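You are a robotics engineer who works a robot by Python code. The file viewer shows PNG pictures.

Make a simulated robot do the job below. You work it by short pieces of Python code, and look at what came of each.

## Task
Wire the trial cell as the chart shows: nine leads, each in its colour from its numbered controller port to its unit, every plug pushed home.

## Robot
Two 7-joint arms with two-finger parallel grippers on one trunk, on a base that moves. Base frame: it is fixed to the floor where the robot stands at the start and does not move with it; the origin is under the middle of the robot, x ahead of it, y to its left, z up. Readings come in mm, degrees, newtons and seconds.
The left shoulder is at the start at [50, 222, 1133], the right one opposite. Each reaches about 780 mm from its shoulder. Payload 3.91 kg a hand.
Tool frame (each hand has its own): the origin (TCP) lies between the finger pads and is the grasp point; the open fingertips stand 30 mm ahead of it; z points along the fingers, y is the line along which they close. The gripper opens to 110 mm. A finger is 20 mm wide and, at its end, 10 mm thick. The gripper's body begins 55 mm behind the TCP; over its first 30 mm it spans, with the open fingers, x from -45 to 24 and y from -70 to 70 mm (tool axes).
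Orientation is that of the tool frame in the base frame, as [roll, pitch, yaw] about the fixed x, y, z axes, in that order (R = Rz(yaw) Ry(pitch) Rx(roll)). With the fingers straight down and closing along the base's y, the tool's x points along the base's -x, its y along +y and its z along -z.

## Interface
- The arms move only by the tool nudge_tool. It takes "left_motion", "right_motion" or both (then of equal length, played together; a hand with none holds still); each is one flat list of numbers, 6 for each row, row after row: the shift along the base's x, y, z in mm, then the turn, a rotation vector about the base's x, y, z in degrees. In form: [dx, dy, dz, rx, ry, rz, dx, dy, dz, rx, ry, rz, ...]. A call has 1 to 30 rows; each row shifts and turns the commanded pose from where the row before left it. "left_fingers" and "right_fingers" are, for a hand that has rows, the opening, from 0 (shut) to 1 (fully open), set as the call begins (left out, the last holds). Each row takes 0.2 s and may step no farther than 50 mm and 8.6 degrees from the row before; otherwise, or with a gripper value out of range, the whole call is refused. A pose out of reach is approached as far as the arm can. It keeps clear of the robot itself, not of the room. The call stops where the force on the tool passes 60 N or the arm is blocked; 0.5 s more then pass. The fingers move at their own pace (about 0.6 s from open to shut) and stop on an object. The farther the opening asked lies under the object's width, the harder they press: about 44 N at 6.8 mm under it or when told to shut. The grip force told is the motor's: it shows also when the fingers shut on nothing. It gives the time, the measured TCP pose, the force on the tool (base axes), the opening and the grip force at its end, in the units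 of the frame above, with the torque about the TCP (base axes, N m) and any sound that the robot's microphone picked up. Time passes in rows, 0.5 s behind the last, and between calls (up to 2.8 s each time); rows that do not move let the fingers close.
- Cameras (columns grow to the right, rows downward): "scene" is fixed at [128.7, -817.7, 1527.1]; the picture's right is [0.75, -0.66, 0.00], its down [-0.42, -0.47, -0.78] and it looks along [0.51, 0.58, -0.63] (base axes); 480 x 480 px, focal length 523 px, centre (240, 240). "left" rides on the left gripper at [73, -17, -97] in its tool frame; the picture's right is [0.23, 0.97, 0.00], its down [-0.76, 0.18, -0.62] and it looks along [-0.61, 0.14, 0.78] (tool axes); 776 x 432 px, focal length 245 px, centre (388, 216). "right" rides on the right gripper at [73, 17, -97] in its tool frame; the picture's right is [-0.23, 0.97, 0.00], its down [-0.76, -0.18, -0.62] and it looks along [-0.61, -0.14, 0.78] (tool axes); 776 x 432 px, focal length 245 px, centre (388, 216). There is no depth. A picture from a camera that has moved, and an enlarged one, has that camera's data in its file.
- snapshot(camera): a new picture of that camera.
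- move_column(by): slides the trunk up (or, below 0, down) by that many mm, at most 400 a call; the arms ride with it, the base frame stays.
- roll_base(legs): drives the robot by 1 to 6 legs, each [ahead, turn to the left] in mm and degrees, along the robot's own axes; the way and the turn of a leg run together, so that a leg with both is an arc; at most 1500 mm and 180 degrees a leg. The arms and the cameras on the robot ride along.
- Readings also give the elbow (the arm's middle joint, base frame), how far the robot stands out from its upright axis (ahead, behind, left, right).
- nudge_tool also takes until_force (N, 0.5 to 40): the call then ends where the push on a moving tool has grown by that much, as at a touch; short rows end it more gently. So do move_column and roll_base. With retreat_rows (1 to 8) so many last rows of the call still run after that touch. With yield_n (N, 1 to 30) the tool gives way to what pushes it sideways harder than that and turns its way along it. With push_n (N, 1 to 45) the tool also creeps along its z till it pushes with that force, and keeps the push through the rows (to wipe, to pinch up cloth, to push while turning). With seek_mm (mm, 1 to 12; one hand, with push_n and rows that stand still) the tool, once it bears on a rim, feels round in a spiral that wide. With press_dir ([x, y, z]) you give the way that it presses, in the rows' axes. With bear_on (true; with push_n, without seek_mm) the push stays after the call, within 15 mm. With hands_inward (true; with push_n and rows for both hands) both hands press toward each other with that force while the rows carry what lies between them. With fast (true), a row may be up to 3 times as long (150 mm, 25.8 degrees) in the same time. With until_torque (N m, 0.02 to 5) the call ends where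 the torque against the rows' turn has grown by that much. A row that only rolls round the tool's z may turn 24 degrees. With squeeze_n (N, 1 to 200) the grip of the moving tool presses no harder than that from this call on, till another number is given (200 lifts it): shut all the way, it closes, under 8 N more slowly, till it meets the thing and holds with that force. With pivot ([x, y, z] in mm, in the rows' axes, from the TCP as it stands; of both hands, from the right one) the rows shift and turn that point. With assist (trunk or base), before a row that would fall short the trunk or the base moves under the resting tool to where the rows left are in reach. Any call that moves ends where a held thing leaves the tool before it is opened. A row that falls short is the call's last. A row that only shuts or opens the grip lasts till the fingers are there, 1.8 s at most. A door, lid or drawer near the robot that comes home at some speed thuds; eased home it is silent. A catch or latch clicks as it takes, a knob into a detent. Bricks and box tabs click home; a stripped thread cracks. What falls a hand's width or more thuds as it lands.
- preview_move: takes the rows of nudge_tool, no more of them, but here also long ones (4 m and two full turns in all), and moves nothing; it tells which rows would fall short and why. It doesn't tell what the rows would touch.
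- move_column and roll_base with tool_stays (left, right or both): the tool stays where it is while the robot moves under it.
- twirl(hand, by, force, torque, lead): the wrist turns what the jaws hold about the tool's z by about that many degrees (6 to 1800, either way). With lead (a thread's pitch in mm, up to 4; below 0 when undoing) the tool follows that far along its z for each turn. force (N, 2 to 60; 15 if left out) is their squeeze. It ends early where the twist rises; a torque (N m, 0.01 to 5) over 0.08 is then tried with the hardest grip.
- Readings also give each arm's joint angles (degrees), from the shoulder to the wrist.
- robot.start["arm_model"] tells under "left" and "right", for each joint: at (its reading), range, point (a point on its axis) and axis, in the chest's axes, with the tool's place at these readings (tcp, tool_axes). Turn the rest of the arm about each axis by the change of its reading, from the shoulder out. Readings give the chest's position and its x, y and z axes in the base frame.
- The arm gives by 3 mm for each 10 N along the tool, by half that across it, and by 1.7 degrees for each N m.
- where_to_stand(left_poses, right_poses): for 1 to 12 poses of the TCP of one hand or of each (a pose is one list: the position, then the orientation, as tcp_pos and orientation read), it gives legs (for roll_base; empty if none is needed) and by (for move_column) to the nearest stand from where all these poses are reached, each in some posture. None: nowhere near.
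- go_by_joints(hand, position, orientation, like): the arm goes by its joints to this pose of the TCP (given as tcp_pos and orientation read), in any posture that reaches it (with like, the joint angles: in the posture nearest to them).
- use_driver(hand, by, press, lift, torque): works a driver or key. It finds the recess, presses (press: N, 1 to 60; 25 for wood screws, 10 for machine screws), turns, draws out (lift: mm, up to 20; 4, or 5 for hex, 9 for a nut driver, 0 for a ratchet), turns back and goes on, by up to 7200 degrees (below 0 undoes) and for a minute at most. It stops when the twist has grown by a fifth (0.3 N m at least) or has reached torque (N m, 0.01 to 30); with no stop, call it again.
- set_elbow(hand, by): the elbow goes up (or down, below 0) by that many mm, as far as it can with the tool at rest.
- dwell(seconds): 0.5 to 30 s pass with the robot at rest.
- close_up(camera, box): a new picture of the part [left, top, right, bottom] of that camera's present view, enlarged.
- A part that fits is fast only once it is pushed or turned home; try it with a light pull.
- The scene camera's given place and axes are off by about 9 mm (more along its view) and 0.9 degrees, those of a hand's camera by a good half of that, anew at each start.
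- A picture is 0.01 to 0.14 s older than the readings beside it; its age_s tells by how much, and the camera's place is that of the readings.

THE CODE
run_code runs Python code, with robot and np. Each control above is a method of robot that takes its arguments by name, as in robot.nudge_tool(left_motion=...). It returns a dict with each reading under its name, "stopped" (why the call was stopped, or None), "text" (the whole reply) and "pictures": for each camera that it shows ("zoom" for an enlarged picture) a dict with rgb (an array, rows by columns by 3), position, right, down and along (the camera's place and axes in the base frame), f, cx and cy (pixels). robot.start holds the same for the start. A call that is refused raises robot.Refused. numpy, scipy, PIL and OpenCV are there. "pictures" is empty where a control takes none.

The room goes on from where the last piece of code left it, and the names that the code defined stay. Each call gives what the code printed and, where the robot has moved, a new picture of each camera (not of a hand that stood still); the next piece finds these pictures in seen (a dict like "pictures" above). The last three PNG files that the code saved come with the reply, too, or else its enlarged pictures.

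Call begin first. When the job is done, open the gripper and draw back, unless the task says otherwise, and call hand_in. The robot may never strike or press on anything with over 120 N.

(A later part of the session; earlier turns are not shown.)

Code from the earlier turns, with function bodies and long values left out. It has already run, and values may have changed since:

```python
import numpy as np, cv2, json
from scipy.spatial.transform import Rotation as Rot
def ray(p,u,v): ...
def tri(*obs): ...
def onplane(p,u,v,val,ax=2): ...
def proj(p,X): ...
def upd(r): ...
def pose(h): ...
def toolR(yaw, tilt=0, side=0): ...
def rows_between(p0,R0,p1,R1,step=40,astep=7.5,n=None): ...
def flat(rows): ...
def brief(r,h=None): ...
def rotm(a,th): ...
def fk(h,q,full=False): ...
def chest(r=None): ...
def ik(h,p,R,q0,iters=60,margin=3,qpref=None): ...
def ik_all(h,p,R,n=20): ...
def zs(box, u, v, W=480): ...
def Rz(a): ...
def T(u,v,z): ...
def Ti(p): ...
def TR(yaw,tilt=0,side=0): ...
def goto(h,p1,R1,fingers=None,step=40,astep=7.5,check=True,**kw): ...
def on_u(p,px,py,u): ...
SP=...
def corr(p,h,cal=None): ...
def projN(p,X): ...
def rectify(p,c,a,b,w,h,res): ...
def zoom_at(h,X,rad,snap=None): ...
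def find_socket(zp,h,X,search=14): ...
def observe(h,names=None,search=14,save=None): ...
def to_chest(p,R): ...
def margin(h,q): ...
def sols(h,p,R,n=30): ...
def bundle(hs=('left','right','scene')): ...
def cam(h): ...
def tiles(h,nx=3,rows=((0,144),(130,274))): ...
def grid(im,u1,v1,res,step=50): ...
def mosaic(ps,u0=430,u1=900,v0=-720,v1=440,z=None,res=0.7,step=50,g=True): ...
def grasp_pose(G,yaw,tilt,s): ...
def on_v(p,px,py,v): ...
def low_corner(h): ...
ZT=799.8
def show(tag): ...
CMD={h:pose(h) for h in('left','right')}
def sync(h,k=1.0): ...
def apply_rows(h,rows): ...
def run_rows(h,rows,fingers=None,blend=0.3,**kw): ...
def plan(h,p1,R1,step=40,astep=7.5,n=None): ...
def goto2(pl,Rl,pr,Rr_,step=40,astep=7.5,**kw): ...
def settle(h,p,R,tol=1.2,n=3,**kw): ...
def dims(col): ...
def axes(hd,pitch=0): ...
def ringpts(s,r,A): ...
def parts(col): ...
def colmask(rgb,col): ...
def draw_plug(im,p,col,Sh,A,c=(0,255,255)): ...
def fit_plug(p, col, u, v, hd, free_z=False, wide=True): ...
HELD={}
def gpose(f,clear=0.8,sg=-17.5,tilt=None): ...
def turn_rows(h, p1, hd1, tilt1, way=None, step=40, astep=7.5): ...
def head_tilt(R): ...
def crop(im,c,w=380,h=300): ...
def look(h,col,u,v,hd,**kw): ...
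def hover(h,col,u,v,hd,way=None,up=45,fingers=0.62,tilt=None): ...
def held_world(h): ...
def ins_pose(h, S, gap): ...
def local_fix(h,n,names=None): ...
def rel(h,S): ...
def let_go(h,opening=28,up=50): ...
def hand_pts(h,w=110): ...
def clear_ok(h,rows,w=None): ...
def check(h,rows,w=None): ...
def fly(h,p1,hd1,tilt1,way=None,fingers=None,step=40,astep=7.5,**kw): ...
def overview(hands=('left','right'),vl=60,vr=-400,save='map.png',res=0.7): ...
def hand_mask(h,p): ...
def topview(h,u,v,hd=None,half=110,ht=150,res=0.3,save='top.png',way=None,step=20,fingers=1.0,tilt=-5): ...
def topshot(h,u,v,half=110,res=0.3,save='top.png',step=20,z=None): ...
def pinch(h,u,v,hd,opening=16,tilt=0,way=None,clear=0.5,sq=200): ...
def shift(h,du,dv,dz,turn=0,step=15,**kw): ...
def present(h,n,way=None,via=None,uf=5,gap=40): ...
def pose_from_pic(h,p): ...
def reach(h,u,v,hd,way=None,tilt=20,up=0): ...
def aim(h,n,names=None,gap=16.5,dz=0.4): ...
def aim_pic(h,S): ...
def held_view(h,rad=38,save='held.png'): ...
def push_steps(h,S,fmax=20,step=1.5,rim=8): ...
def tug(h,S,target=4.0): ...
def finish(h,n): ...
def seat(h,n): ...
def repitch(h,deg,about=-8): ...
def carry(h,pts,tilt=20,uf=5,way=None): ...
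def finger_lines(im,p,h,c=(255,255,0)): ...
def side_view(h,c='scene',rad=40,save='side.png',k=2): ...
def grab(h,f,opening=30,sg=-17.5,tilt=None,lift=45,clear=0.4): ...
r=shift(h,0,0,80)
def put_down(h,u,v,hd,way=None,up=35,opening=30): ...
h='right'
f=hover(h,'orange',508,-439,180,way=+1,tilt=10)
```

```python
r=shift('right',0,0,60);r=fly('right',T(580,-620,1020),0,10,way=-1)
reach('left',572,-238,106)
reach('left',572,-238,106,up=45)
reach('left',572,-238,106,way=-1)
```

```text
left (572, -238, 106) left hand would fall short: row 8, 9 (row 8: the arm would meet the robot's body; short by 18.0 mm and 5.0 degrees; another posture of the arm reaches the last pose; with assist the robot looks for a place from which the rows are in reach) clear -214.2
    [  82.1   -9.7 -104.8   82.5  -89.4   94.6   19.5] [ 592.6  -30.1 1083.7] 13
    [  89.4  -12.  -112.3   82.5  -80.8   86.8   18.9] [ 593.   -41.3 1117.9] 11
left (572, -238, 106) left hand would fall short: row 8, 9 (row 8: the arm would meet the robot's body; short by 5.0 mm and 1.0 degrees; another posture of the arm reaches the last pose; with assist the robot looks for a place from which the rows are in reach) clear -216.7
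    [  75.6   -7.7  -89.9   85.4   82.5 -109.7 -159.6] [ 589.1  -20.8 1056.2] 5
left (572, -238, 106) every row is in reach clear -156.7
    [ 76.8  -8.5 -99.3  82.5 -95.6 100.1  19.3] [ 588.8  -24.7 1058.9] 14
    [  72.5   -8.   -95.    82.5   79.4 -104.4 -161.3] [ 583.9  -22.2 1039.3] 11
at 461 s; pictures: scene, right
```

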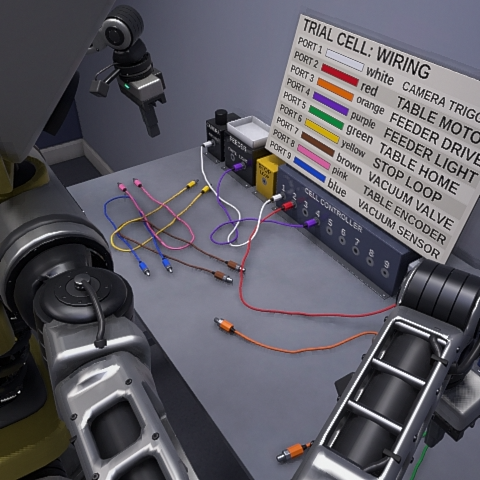

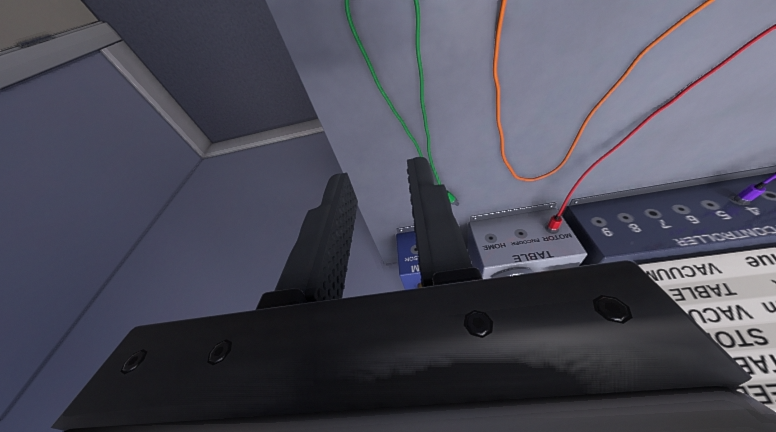

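```python
def by_joints(h,p,hd,tilt,like):
    R=TR(hd,tilt);q,e=ik(h,*to_chest(p,R),like);print('ik',q,round(e,4))
    r=upd(robot.go_by_joints(hand=h,position=[float(x) for x in p],orientation=[float(x) for x in Rot.from_matrix(R).as_euler('xyz',degrees=True)],like=[float(x) for x in q]))
    CMD[h]=(np.array(p,float),R);sync(h,1.0 if r['stopped'] else 0.4);brief(r,h);return r
h='left'
r=fly(h,T(600,60,1060),60,15)
r=by_joints(h,T(600,20,1060),90,15,[110,35,-110,115,-85,90,-20])
f=hover(h,'orange',572,-238,106)
```

```text
ik [ 122.9   45.9 -103.8  121.8  -70.   101.6  -17.7] 0.0
  left p [597.6, -55.7, 1060.0] o [-179.9, 14.9, -96.8] F [0.3, 0.4, 0.6] w 0.0 g 34.7 q [128.4, 44.8, -109.3, 121.2, -67.8, 98.5, -19.3]
plug orange [ 570.1 -235.6  108.1]
at 471 s; pictures: scene, left, look.png
```

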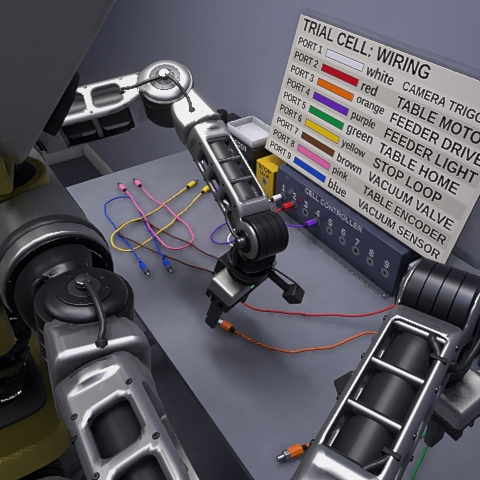

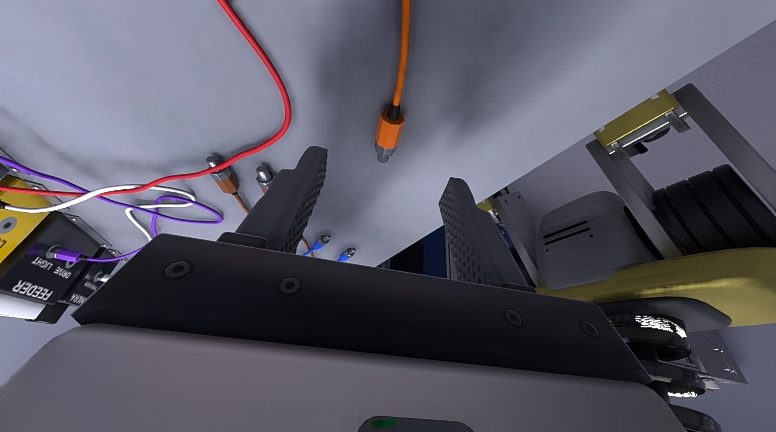

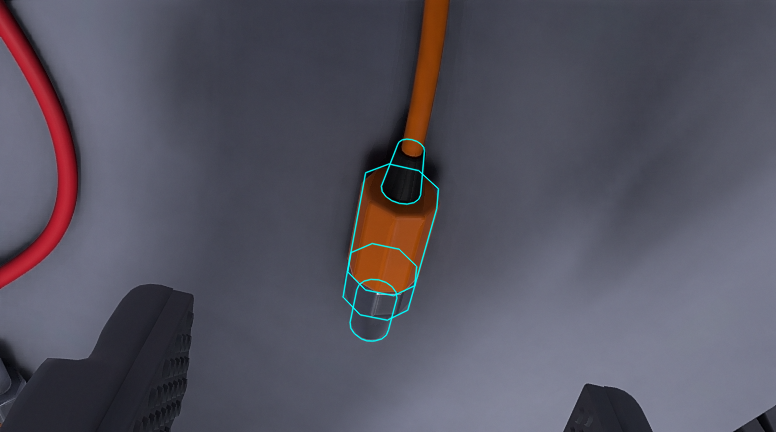

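```python
if grab(h,f,lift=50):
    held_view(h)
    carry(h,[(600,-215,160,100),(640,-130,250,80)])
```

```text
err above [ 0.7  0.2 -0.2]
corner above table -0.8 err [ 1.3  0.3 -1.2] Fz 0.0
width 14.3 grip 37.6 F [0.1, 0.1, 0.5] Sh in tool [-16.6   0.   31.4]
lifted: width 14.3 F [0.3, -0.2, 0.1]
(600, -215, 160, 100) F [ 0.7  0.7 -0.4] w 14.3 q7 8.3
(640, -130, 250, 80) F [-0.2 -0.3 -1. ] w 14.3 q7 -20.5
at 489 s; pictures: scene, left, held.png
```

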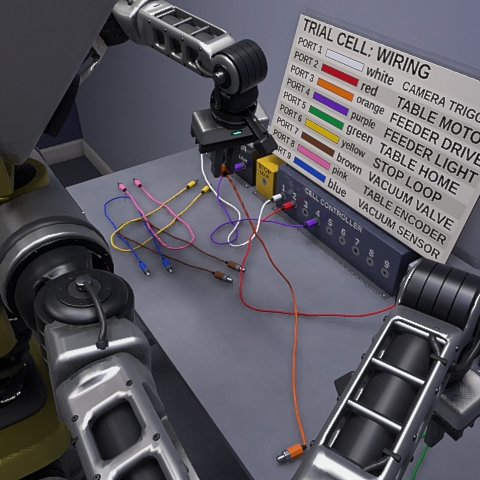

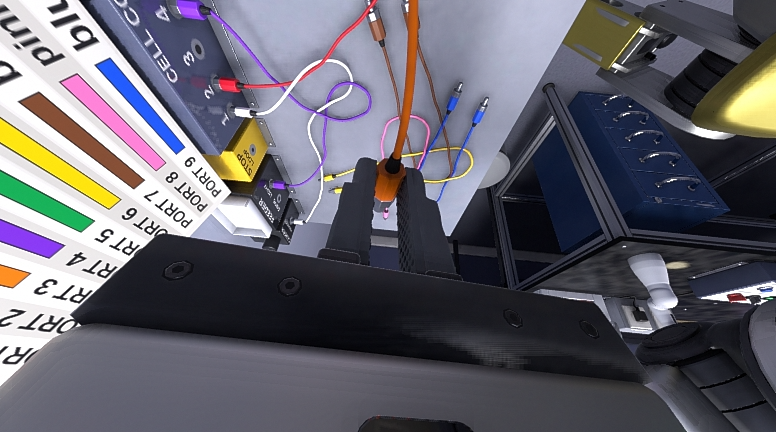

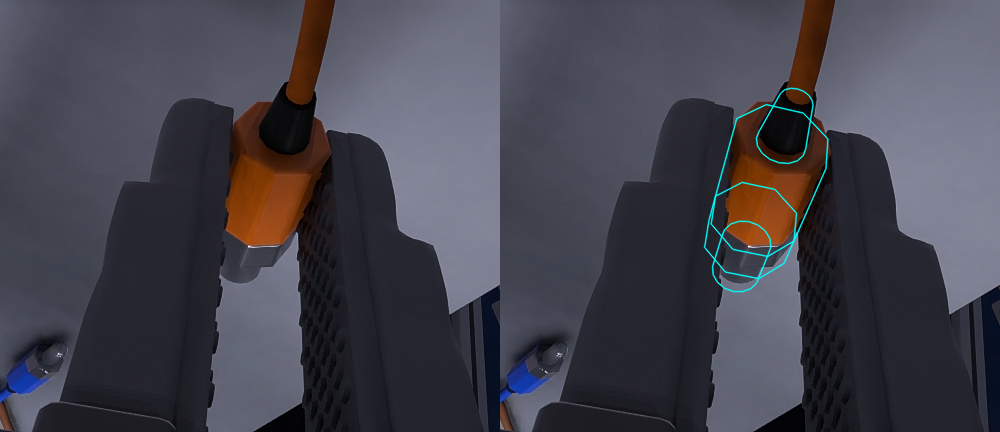

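```python
if carry(h,[(745,0,210,55),(790,150,130,20)]) and present(h,'drive'):
    aim(h,'drive');side_view(h,k=3)
```

```text
(745, 0, 210, 55) F [ 0.8 -0.5  0.3] w 14.3 q7 -65.6
(790, 150, 130, 20) F [-0.4  0.1 -0.5] w 14.3 q7 -120.3
F [ 0.1 -0.4 -0.8] w 14.3 q [94.0, 58.0, -112.1, 77.6, -91.8, 53.3, -157.8]
left {'stop': ([2.4, -0.5], np.float64(7.0))}
local fix [ 0.1  2.2 -0.6]
rel [-16.   -0.5   0.3]
at 511 s; pictures: scene, left, aim.png, side.png
```

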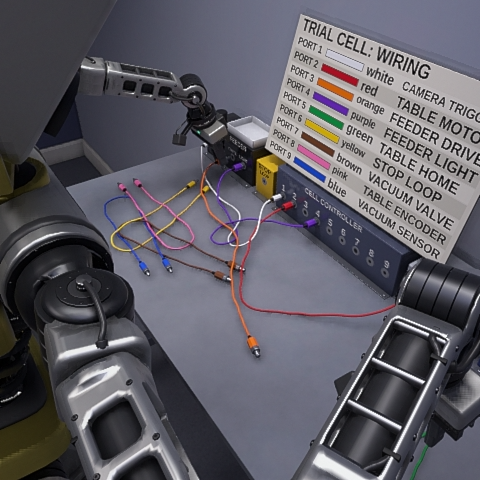

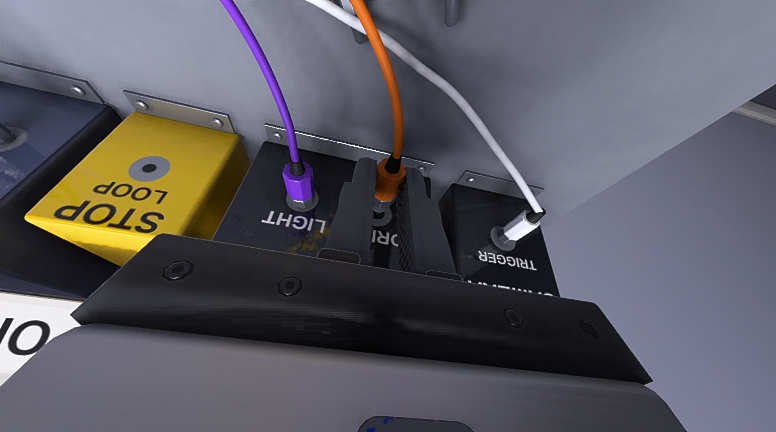

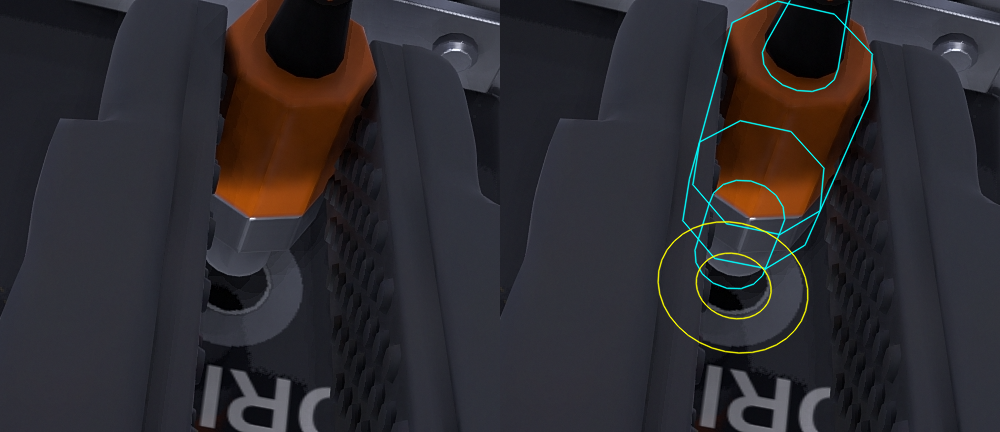

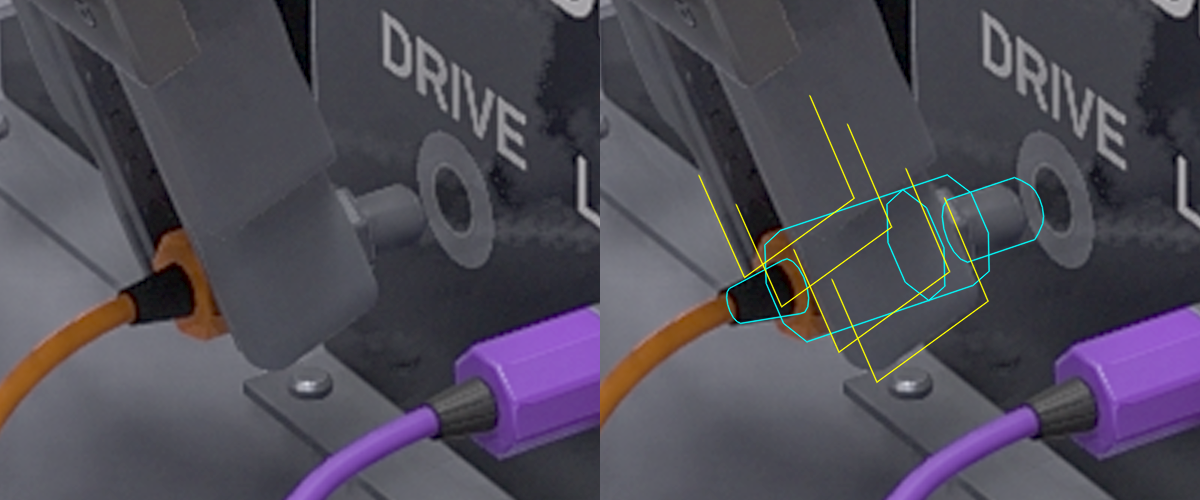

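```python
shift(h,0,0.4,0.3,blend=0)
ok=seat(h,'drive')
if ok:
    shift(h,-80,0,60);r=fly(h,T(620,20,1060),20,15)
    r=by_joints(h,T(600,20,1060),0,15,[120,50,-110,110,100,-90,50])
    overview(vl=0,vr=-460)
```

```text
0 [-14.2  -0.1   0.4] F [-0.3  0.1 -0.3] tilt 20.0
  1 [-13.   -0.7  -0.1] F [ 0.5  0.1 -0. ] tilt 20.0
  2 [-12.8   0.   -1.2] F [-0.  -0.3 -0.4] tilt 20.0
  3 [-10.   -0.5   0.2] F [ 0.4 -0.3 -0.2] tilt 20.0
  4 [-7.9 -0.1  0. ] F [-0.2  0.1  0.2] tilt 20.0
  5 [-7.4 -1.  -0.7] F [-0.2 -0.5 -0.9] tilt 19.9
  6 [-5.6  0.8 -1.5] F [-2.  -0.5 -0.4] tilt 19.8
  7 [-4.2  0.4 -0.8] F [-3.3 -1.  -0. ] tilt 19.8
  8 [-2.8  0.3 -0.7] F [-4.2 -1.4 -0.4] tilt 19.7
  9 [-2.3  0.3 -0.7] F [-6.1 -1.3 -0.9] tilt 19.8
  10 [-2.7  0.3 -0.5] F [-8.2 -0.6 -0.1] tilt 19.8
  11 [-2.2  0.3 -0.5] F [-10.1  -0.4   0.4] tilt 19.7
  12 [-0.1  0.5 -0.8] F [-9.9 -0.8  0.4] tilt 19.7
  >> ['heard: snap']
  13 [ 2.3 -1.6 -1.7] F [-9.5  0.4  0.2] tilt 19.8
  tug [ 2.3 -1.6 -1.7] [ 2.2 -1.6 -1.9] F [ 4.1  1.6 -1.1] True
{'motor': 'red', 'light': 'purple', 'p4': 'purple', 'p2': 'red', 'cam': 'white', 'p1': 'white', 'drive': 'orange'}
ik [ 128.2   59.6 -104.6  133.2  102.2  -86.3   71.9] 0.0
  left p [596.5, -53.1, 1059.9] o [179.9, 15.1, 172.7] F [-0.7, 0.0, -0.2] w 28.6 g 0.1 q [125.1, 60.1, -100.7, 133.1, 101.8, -88.2, 71.8]
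at 539 s; pictures: scene, right, left, seat.png, map.png
```

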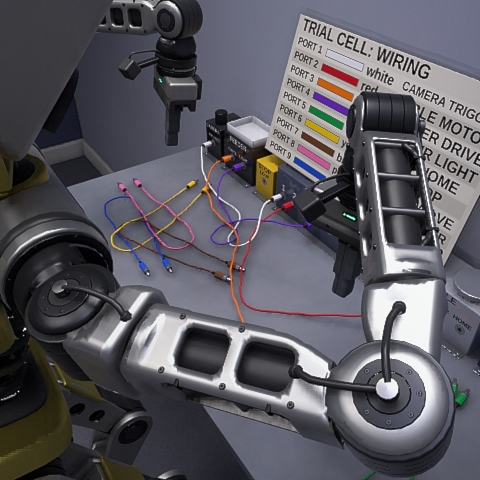

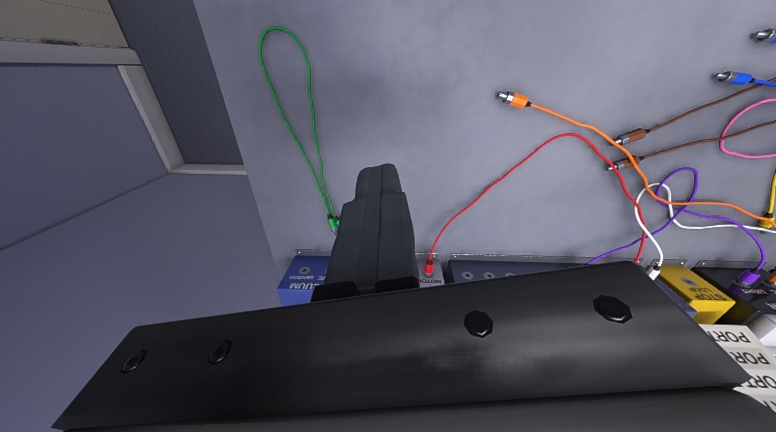

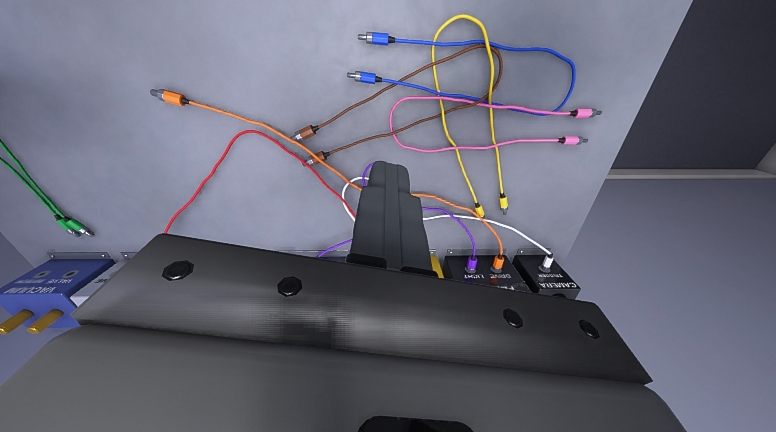

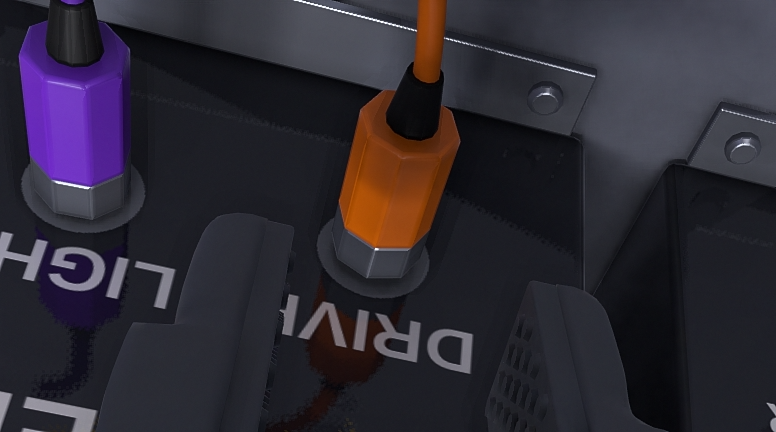

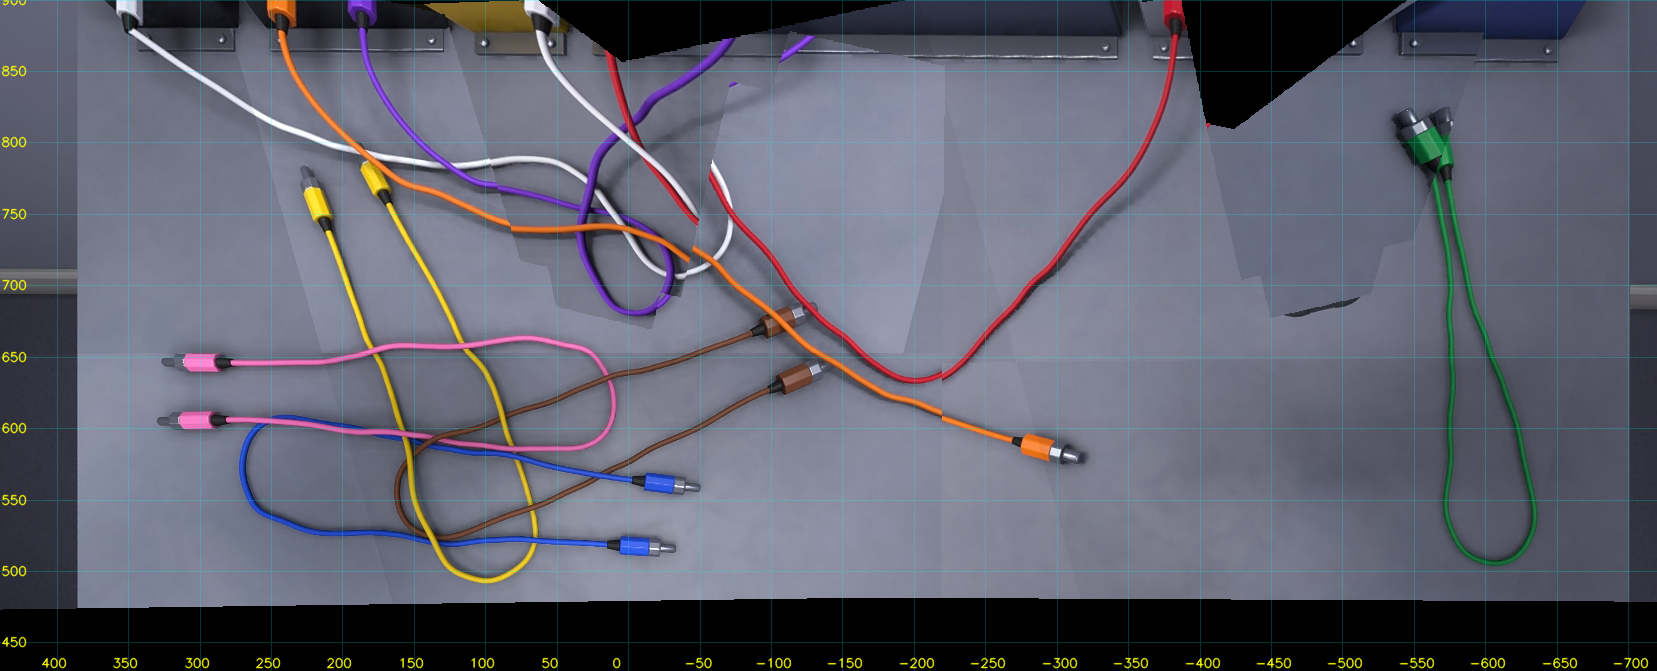

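```python
r=fly('right',T(560,-640,1000),0,10)
h='left'
r=fly(h,T(600,-200,1000),-90,10)
f=hover(h,'orange',586,-286,-104)
if grab(h,f,lift=50):
    held_view(h)
    carry(h,[(620,-275,170,-85),(770,-290,140,-40),(790,-215,80,-10)])
```

```text
plug orange [ 588.2 -290.3 -102.7]
err above [1.3 0.9 0.2]
corner above table 0.0 err [ 1.2 -1.3 -0.3] Fz 0.1
width 13.7 grip 41.2 F [-0.3, -0.4, -0.1] Sh in tool [-16.1   0.   31.7]
lifted: width 13.7 F [0.6, -0.5, 0.1]
(620, -275, 170, -85) F [ 0.2  0.1 -0.8] w 13.7 q7 5.9
(770, -290, 140, -40) F [-0.1 -1.1 -0.7] w 13.7 q7 31.6
(790, -215, 80, -10) F [ 0.7 -0.2 -1.5] w 13.7 q7 64.8
at 570 s; pictures: scene, right, left, look.png, held.png
```

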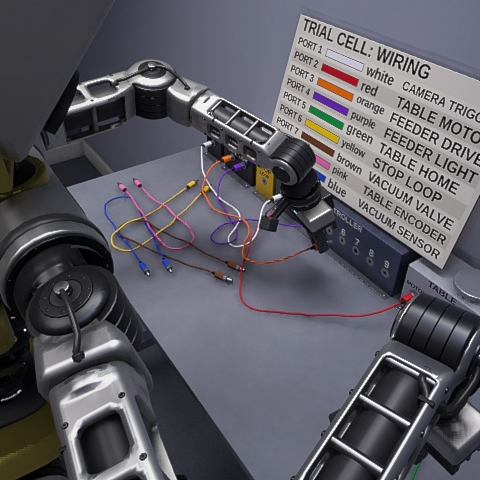

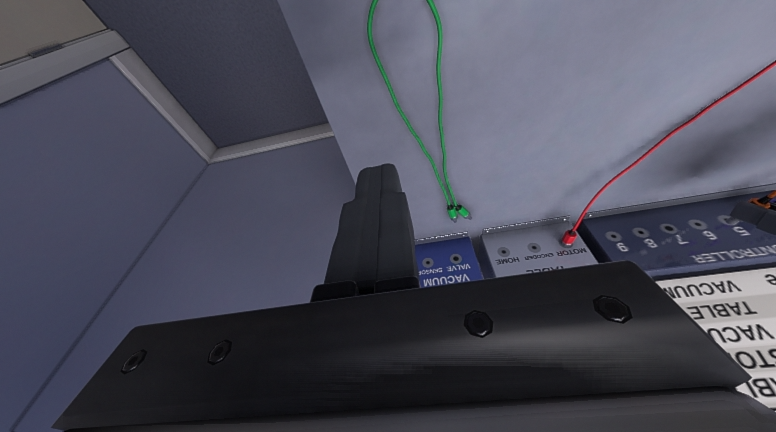

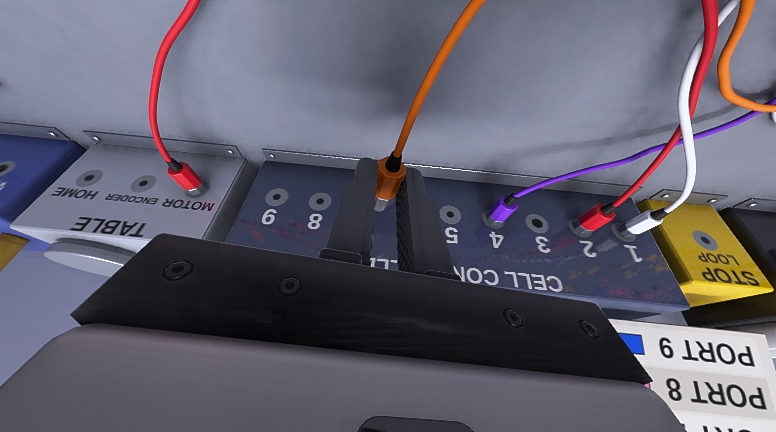

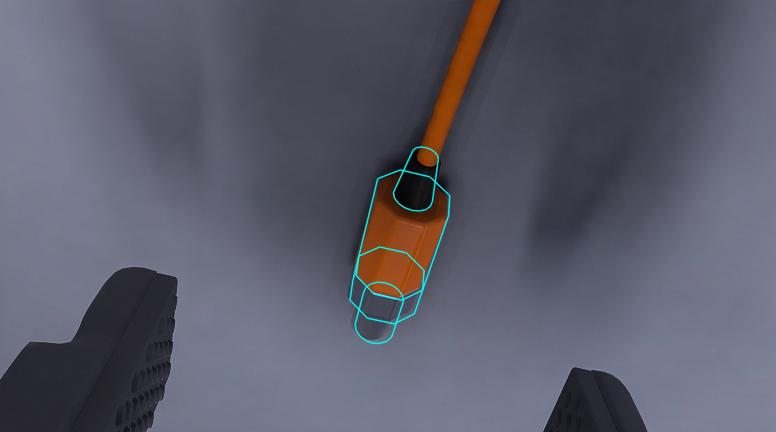

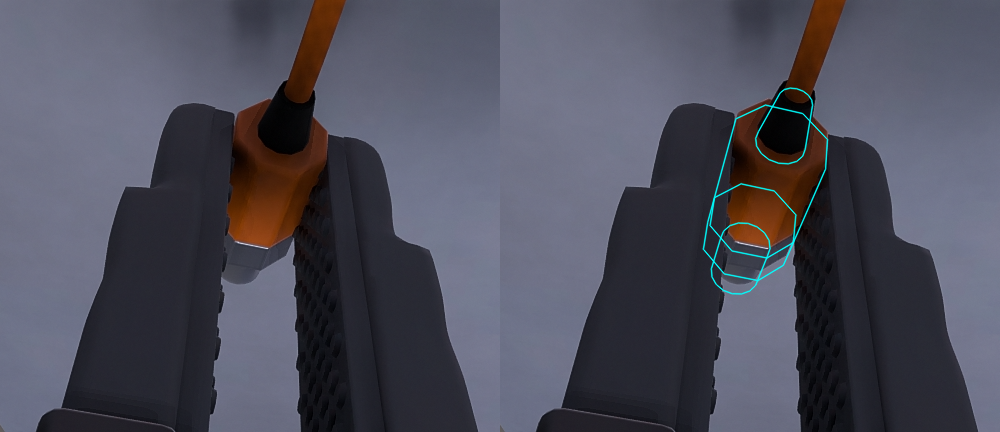

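```python
def present_above(h,n,gap=22,up=45,uf=5):
    p,R,tl=ins_pose(h,SP[n],gap)
    r=fly(h,p+T(-12,0,up),0,tl,step=20,astep=6,until_force=uf)
    if r['stopped']: brief(r,h);return False
    r=fly(h,p,0,tl,step=8,until_force=3.5)
    print('F',Ti(r[h+'_force']),'w',r[h+'_gripper_width'],'q',r[h+'_joint angles'])
    return not r['stopped']
HELD[h]['Sh']=HELD[h]['Sh']-HELD[h]['A'][:,0]*1.2+np.array([0,0,0.5])
if present_above(h,'p3'):
    aim(h,'p3');side_view(h,k=3)
```

```text
F [-0.4  0.5  0.1] w 13.7 q [91.3, 22.5, -108.7, 78.1, 76.8, -61.7, 62.0]
left {'p5': ([-1.8, -0.2], np.float64(7.0))}
local fix [-0.1 -1.7 -0.1]
rel [-16.9   0.4  -0.4]
at 579 s; pictures: scene, left, aim.png, side.png
```

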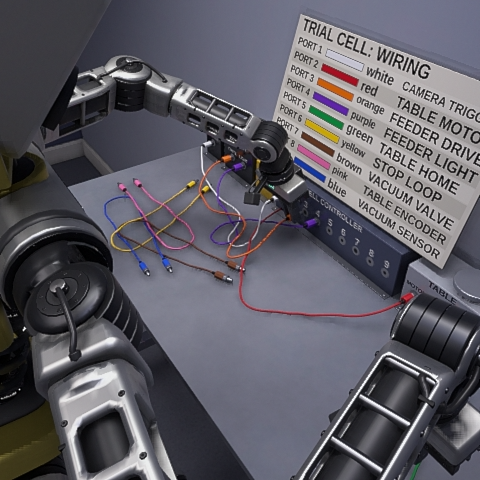

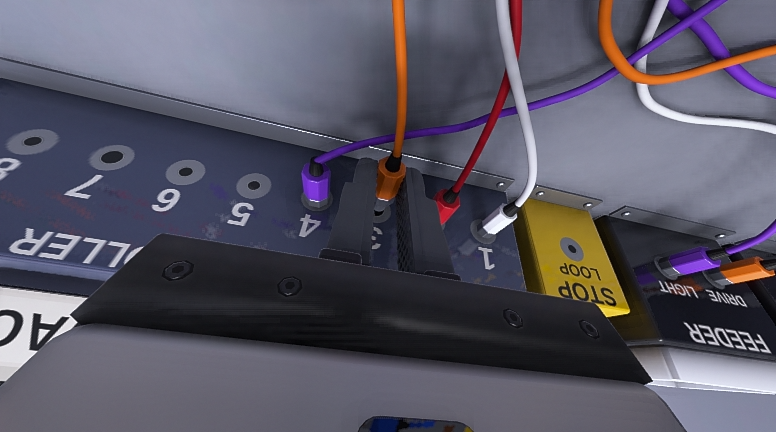

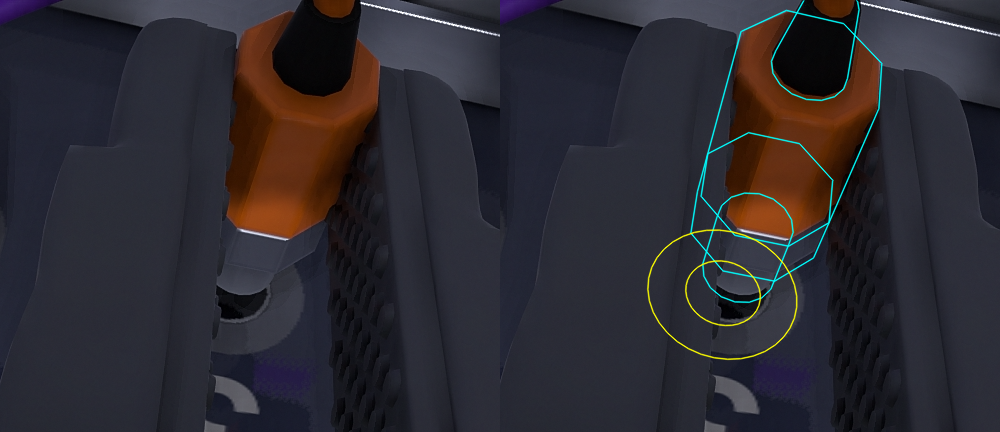

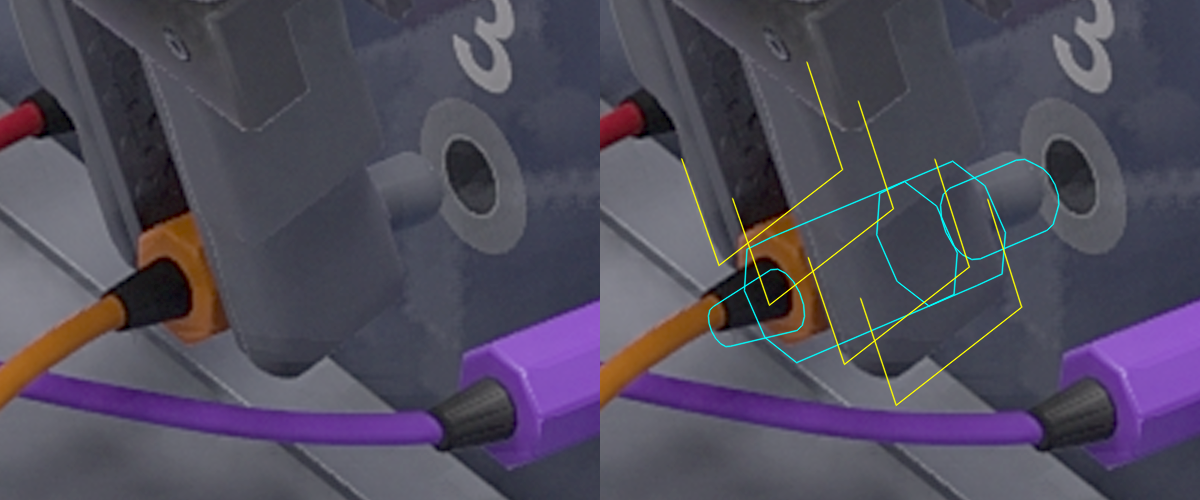

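```python
shift(h,0,0,-0.5,blend=0)
ok=seat(h,'p3')
if ok: shift(h,-60,0,30);overview(vl=100,vr=-380)
```

```text
0 [-15.1  -0.1  -0.2] F [ 0.   0.1 -0.5] tilt 20.3
  1 [-14.3   0.8  -0.3] F [ 0.5  0.3 -0. ] tilt 20.3
  2 [-10.7   1.7   0. ] F [ 0.1  0.1 -0.8] tilt 20.3
  3 [-9.8 -0.1  0.8] F [-0.2 -0.1  0.1] tilt 20.3
  4 [-9.8 -0.7 -0.3] F [ 0.1  0.1 -0.3] tilt 20.3
  5 [-7.7  1.5 -0.7] F [-0.8  1.6 -1.5] tilt 20.1
  6 [-6.8  0.7 -0. ] F [-2.8  2.2 -1.5] tilt 20.0
  7 [-6.3  0.4 -0.6] F [-4.3  2.2 -1.2] tilt 19.9
  8 [-4.1  0.7 -1. ] F [-4.1  2.7 -0.7] tilt 19.9
  9 [-3.3  0.9 -1.2] F [-6.1  2.5 -0.4] tilt 19.8
  10 [-2.3 -0.2 -1.9] F [-7.2  2.1 -0.3] tilt 19.5
  11 [-1.9 -0.3 -1.9] F [-8.6  2.3  0.7] tilt 19.5
  12 [-2.9  0.6  0.1] F [-10.8   2.3   0.7] tilt 19.3
  >> ['heard: snap']
  13 [ 1.2  0.4 -1.2] F [-9.   1.3  0.1] tilt 19.4
  tug [ 1.2  0.4 -1.2] [ 1.2  0.5 -1.2] F [ 6.8 -1.  -4.2] True
{'motor': 'red', 'light': 'purple', 'p4': 'purple', 'p2': 'red', 'cam': 'white', 'p1': 'white', 'drive': 'orange', 'p3': 'orange'}
at 602 s; pictures: scene, right, left, seat.png, map.png
```

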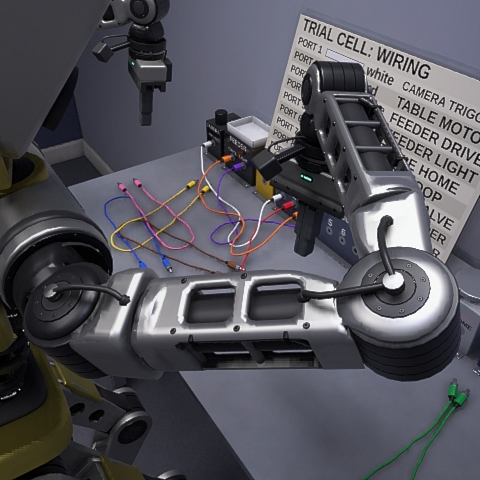

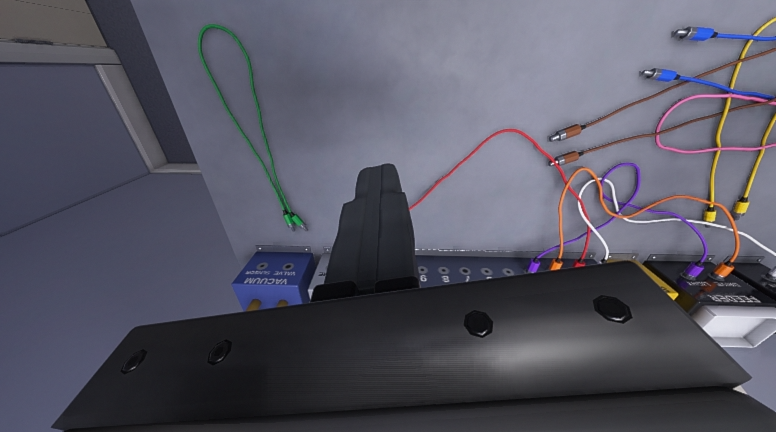

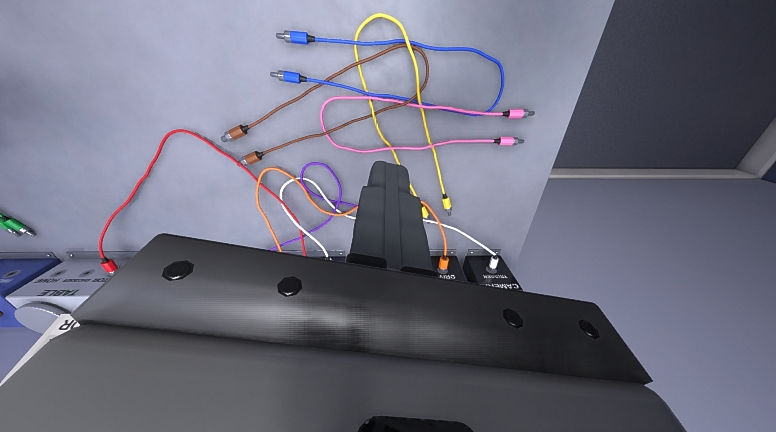

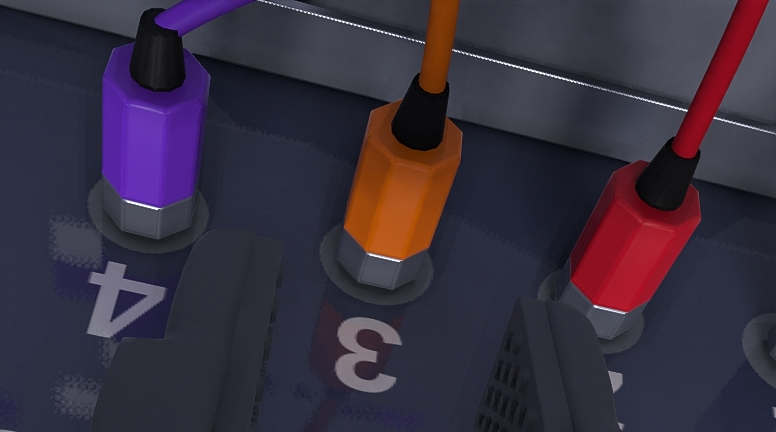

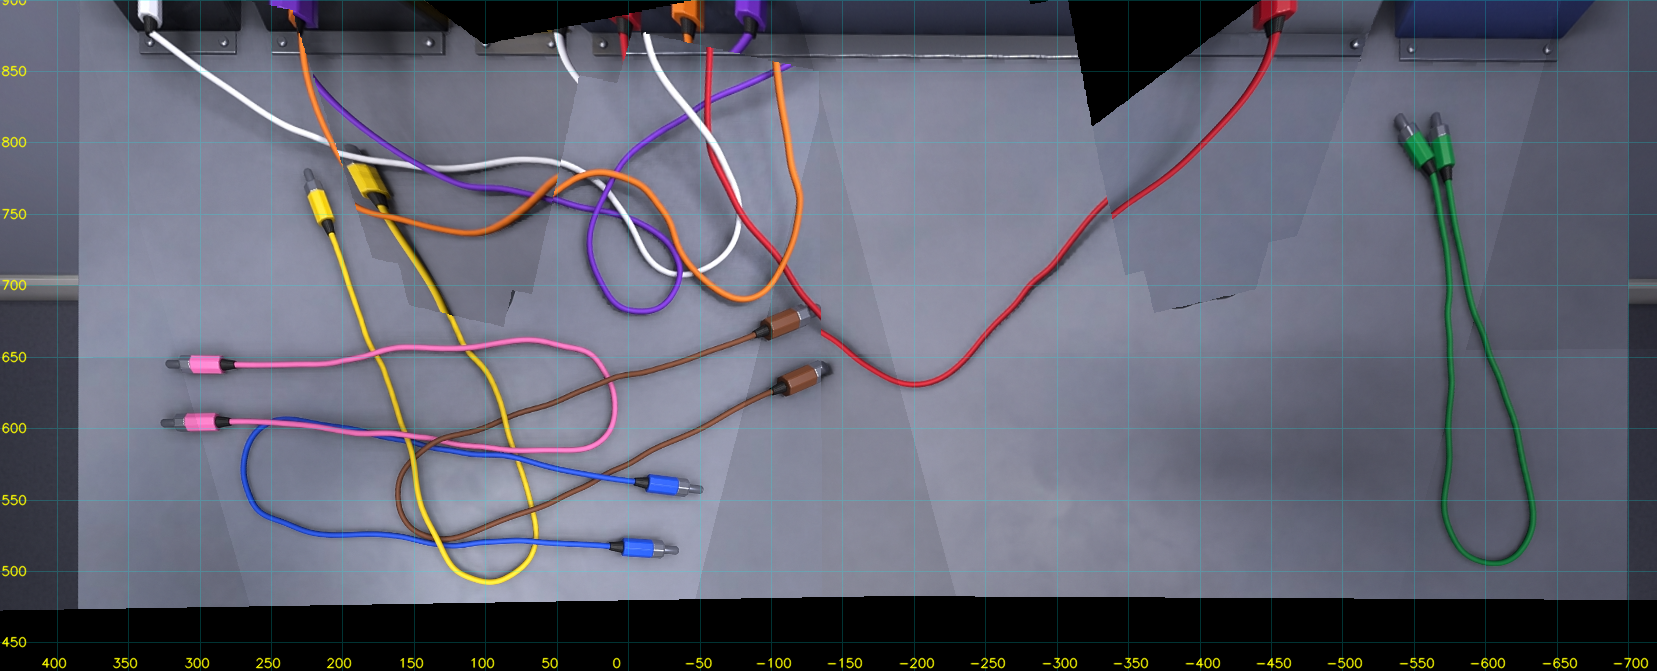

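```python
h='right'
zp,sn=topview(h,715,-575,half=110,ht=130,res=0.3,step=20)
```

```text
at 605 s; pictures: scene, right, top.png
```

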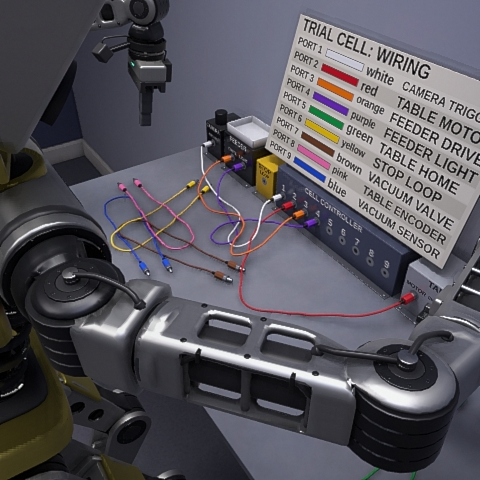

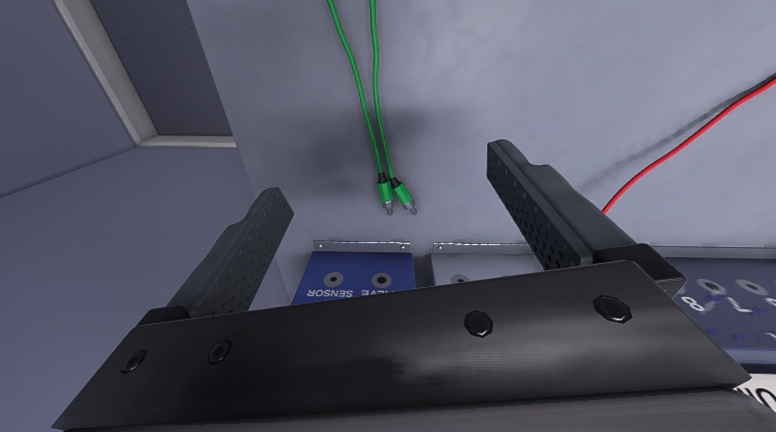

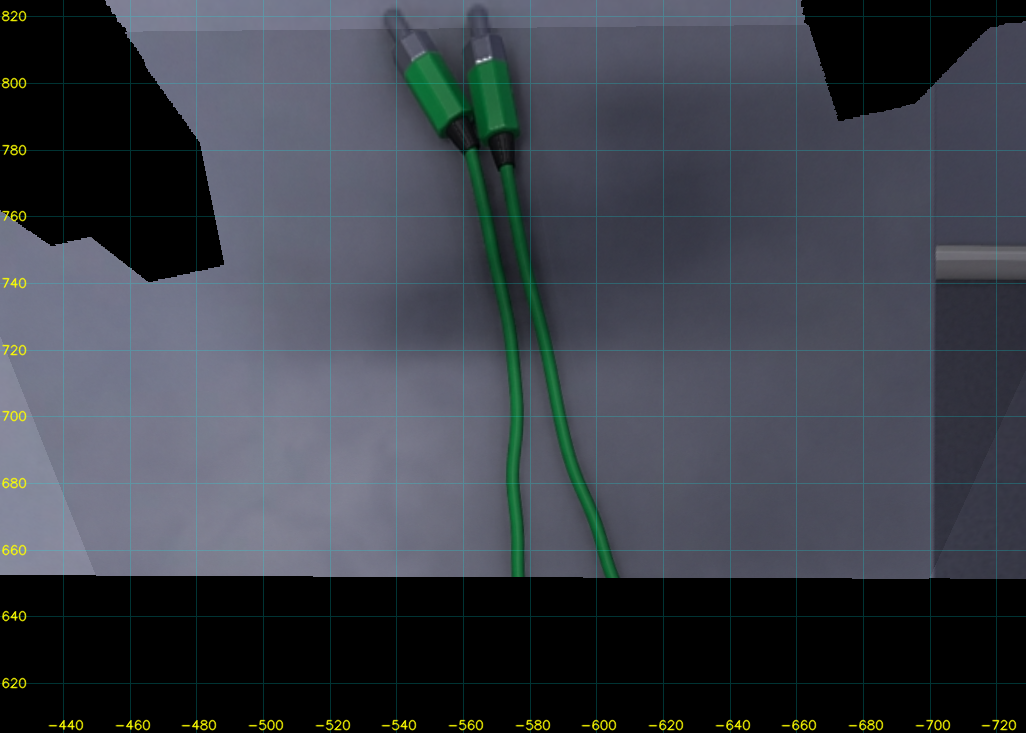

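```python
r=pinch(h,660,-576,2,opening=14,sq=15)
if r and 2<r[h+'_gripper_width']<5:
    r=shift(h,0,0,4);r=shift(h,-15,75,0,turn=15,until_force=4)
r=run_rows(h,[[0]*6]*2,fingers=16/110,squeeze_n=200);r=shift(h,0,0,70)
zp,sn=topview(h,730,-530,half=110,ht=130,res=0.3,step=20)
```

```text
corner above table -0.2 err [ 1.7 -0.4 -0.7]
width 3.2 grip 16.8 F [0.4, -0.1, -0.7]
at 617 s; pictures: scene, right, top.png
```

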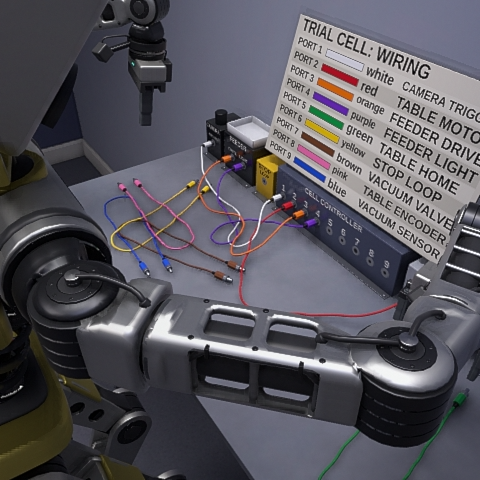

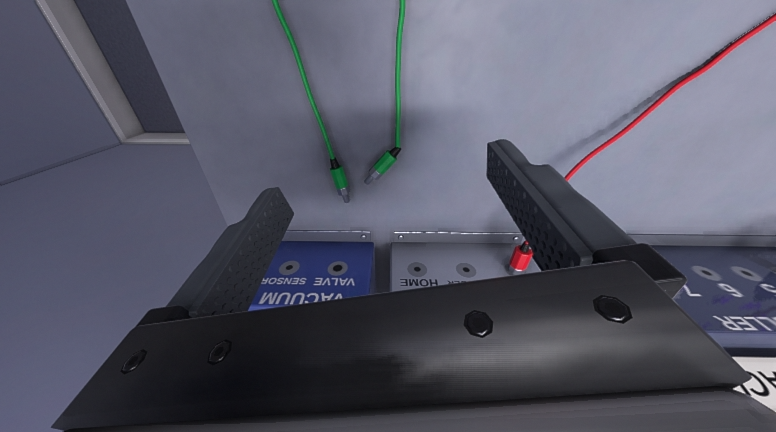

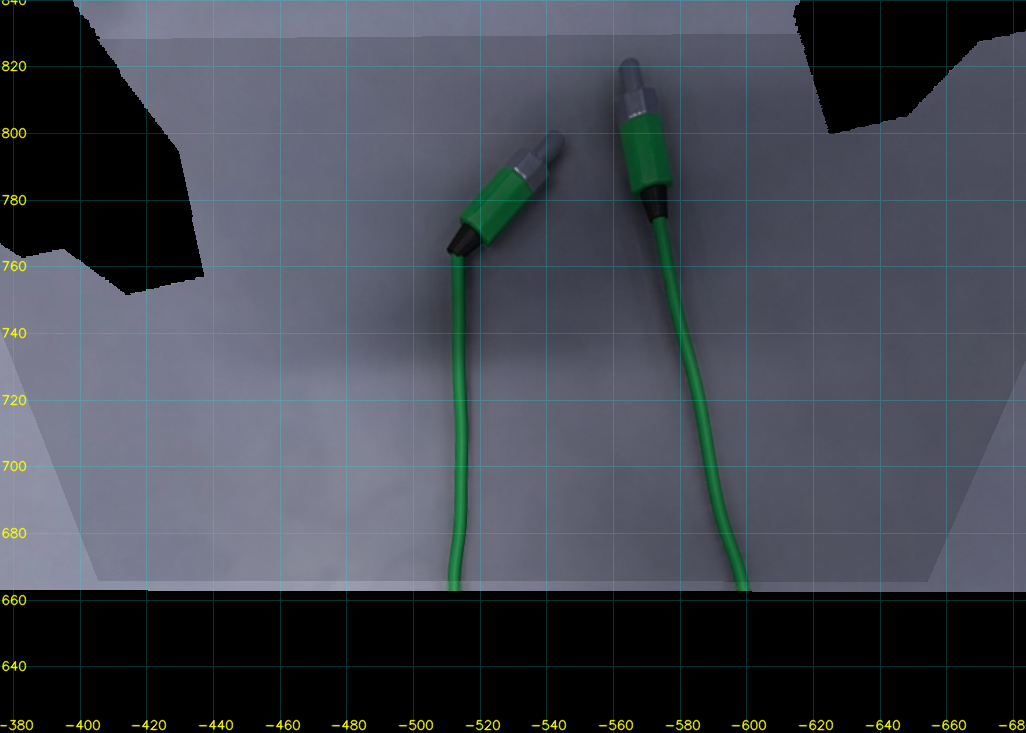

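```python
p,R=grasp_pose(SP['p5']-T(15,0,0),0,17.5,2)
print(robot.preview_move(right_motion=flat(turn_rows('right',p,0,17.5,step=60)))['text'].split('\n')[0])
f=hover(h,'green',777,-524,-42,tilt=17.5,fingers=0.55)
if grab(h,f,opening=26,lift=50):
    held_view(h)
    if carry(h,[(770,-440,100,-20),(785,-260,100,0)],tilt=18) and present(h,'p5'): aim(h,'p5')
```

```text
every row is in reach
plug green [ 776.4 -522.   -42.6]
err above [-1.1  0.4 -1.2]
STOP stopped in row 5 (right hand): the force on the tool changed by as much as was asked; the commanded pose now lies on the row's line, as far along as the tool got
corner above table 0.4 err [ 0.3  0.  -0. ] Fz 1.1
width 10.7 grip 44.0 F [0.1, 0.4, -1.1] Sh in tool [-16.1   0.   32.6]
lifted: width 10.7 F [0.5, 0.7, -0.4]
(770, -440, 100, -20) F [-0.   0.2 -0.3] w 10.7 q7 70.3
(785, -260, 100, 0) F [-0.2 -0.2  0.1] w 10.7 q7 65.9
F [ 0.6 -0.2 -0.1] w 10.7 q [83.2, 2.6, -94.8, 63.7, 70.0, -74.3, 64.6]
right {'p7': ([0.7, -1.7], np.float64(9.9))}
local fix [-0.1  0.7 -1.6]
rel [-17.1   1.2   0.3]
at 646 s; pictures: scene, right, look.png, held.png, aim.png
```

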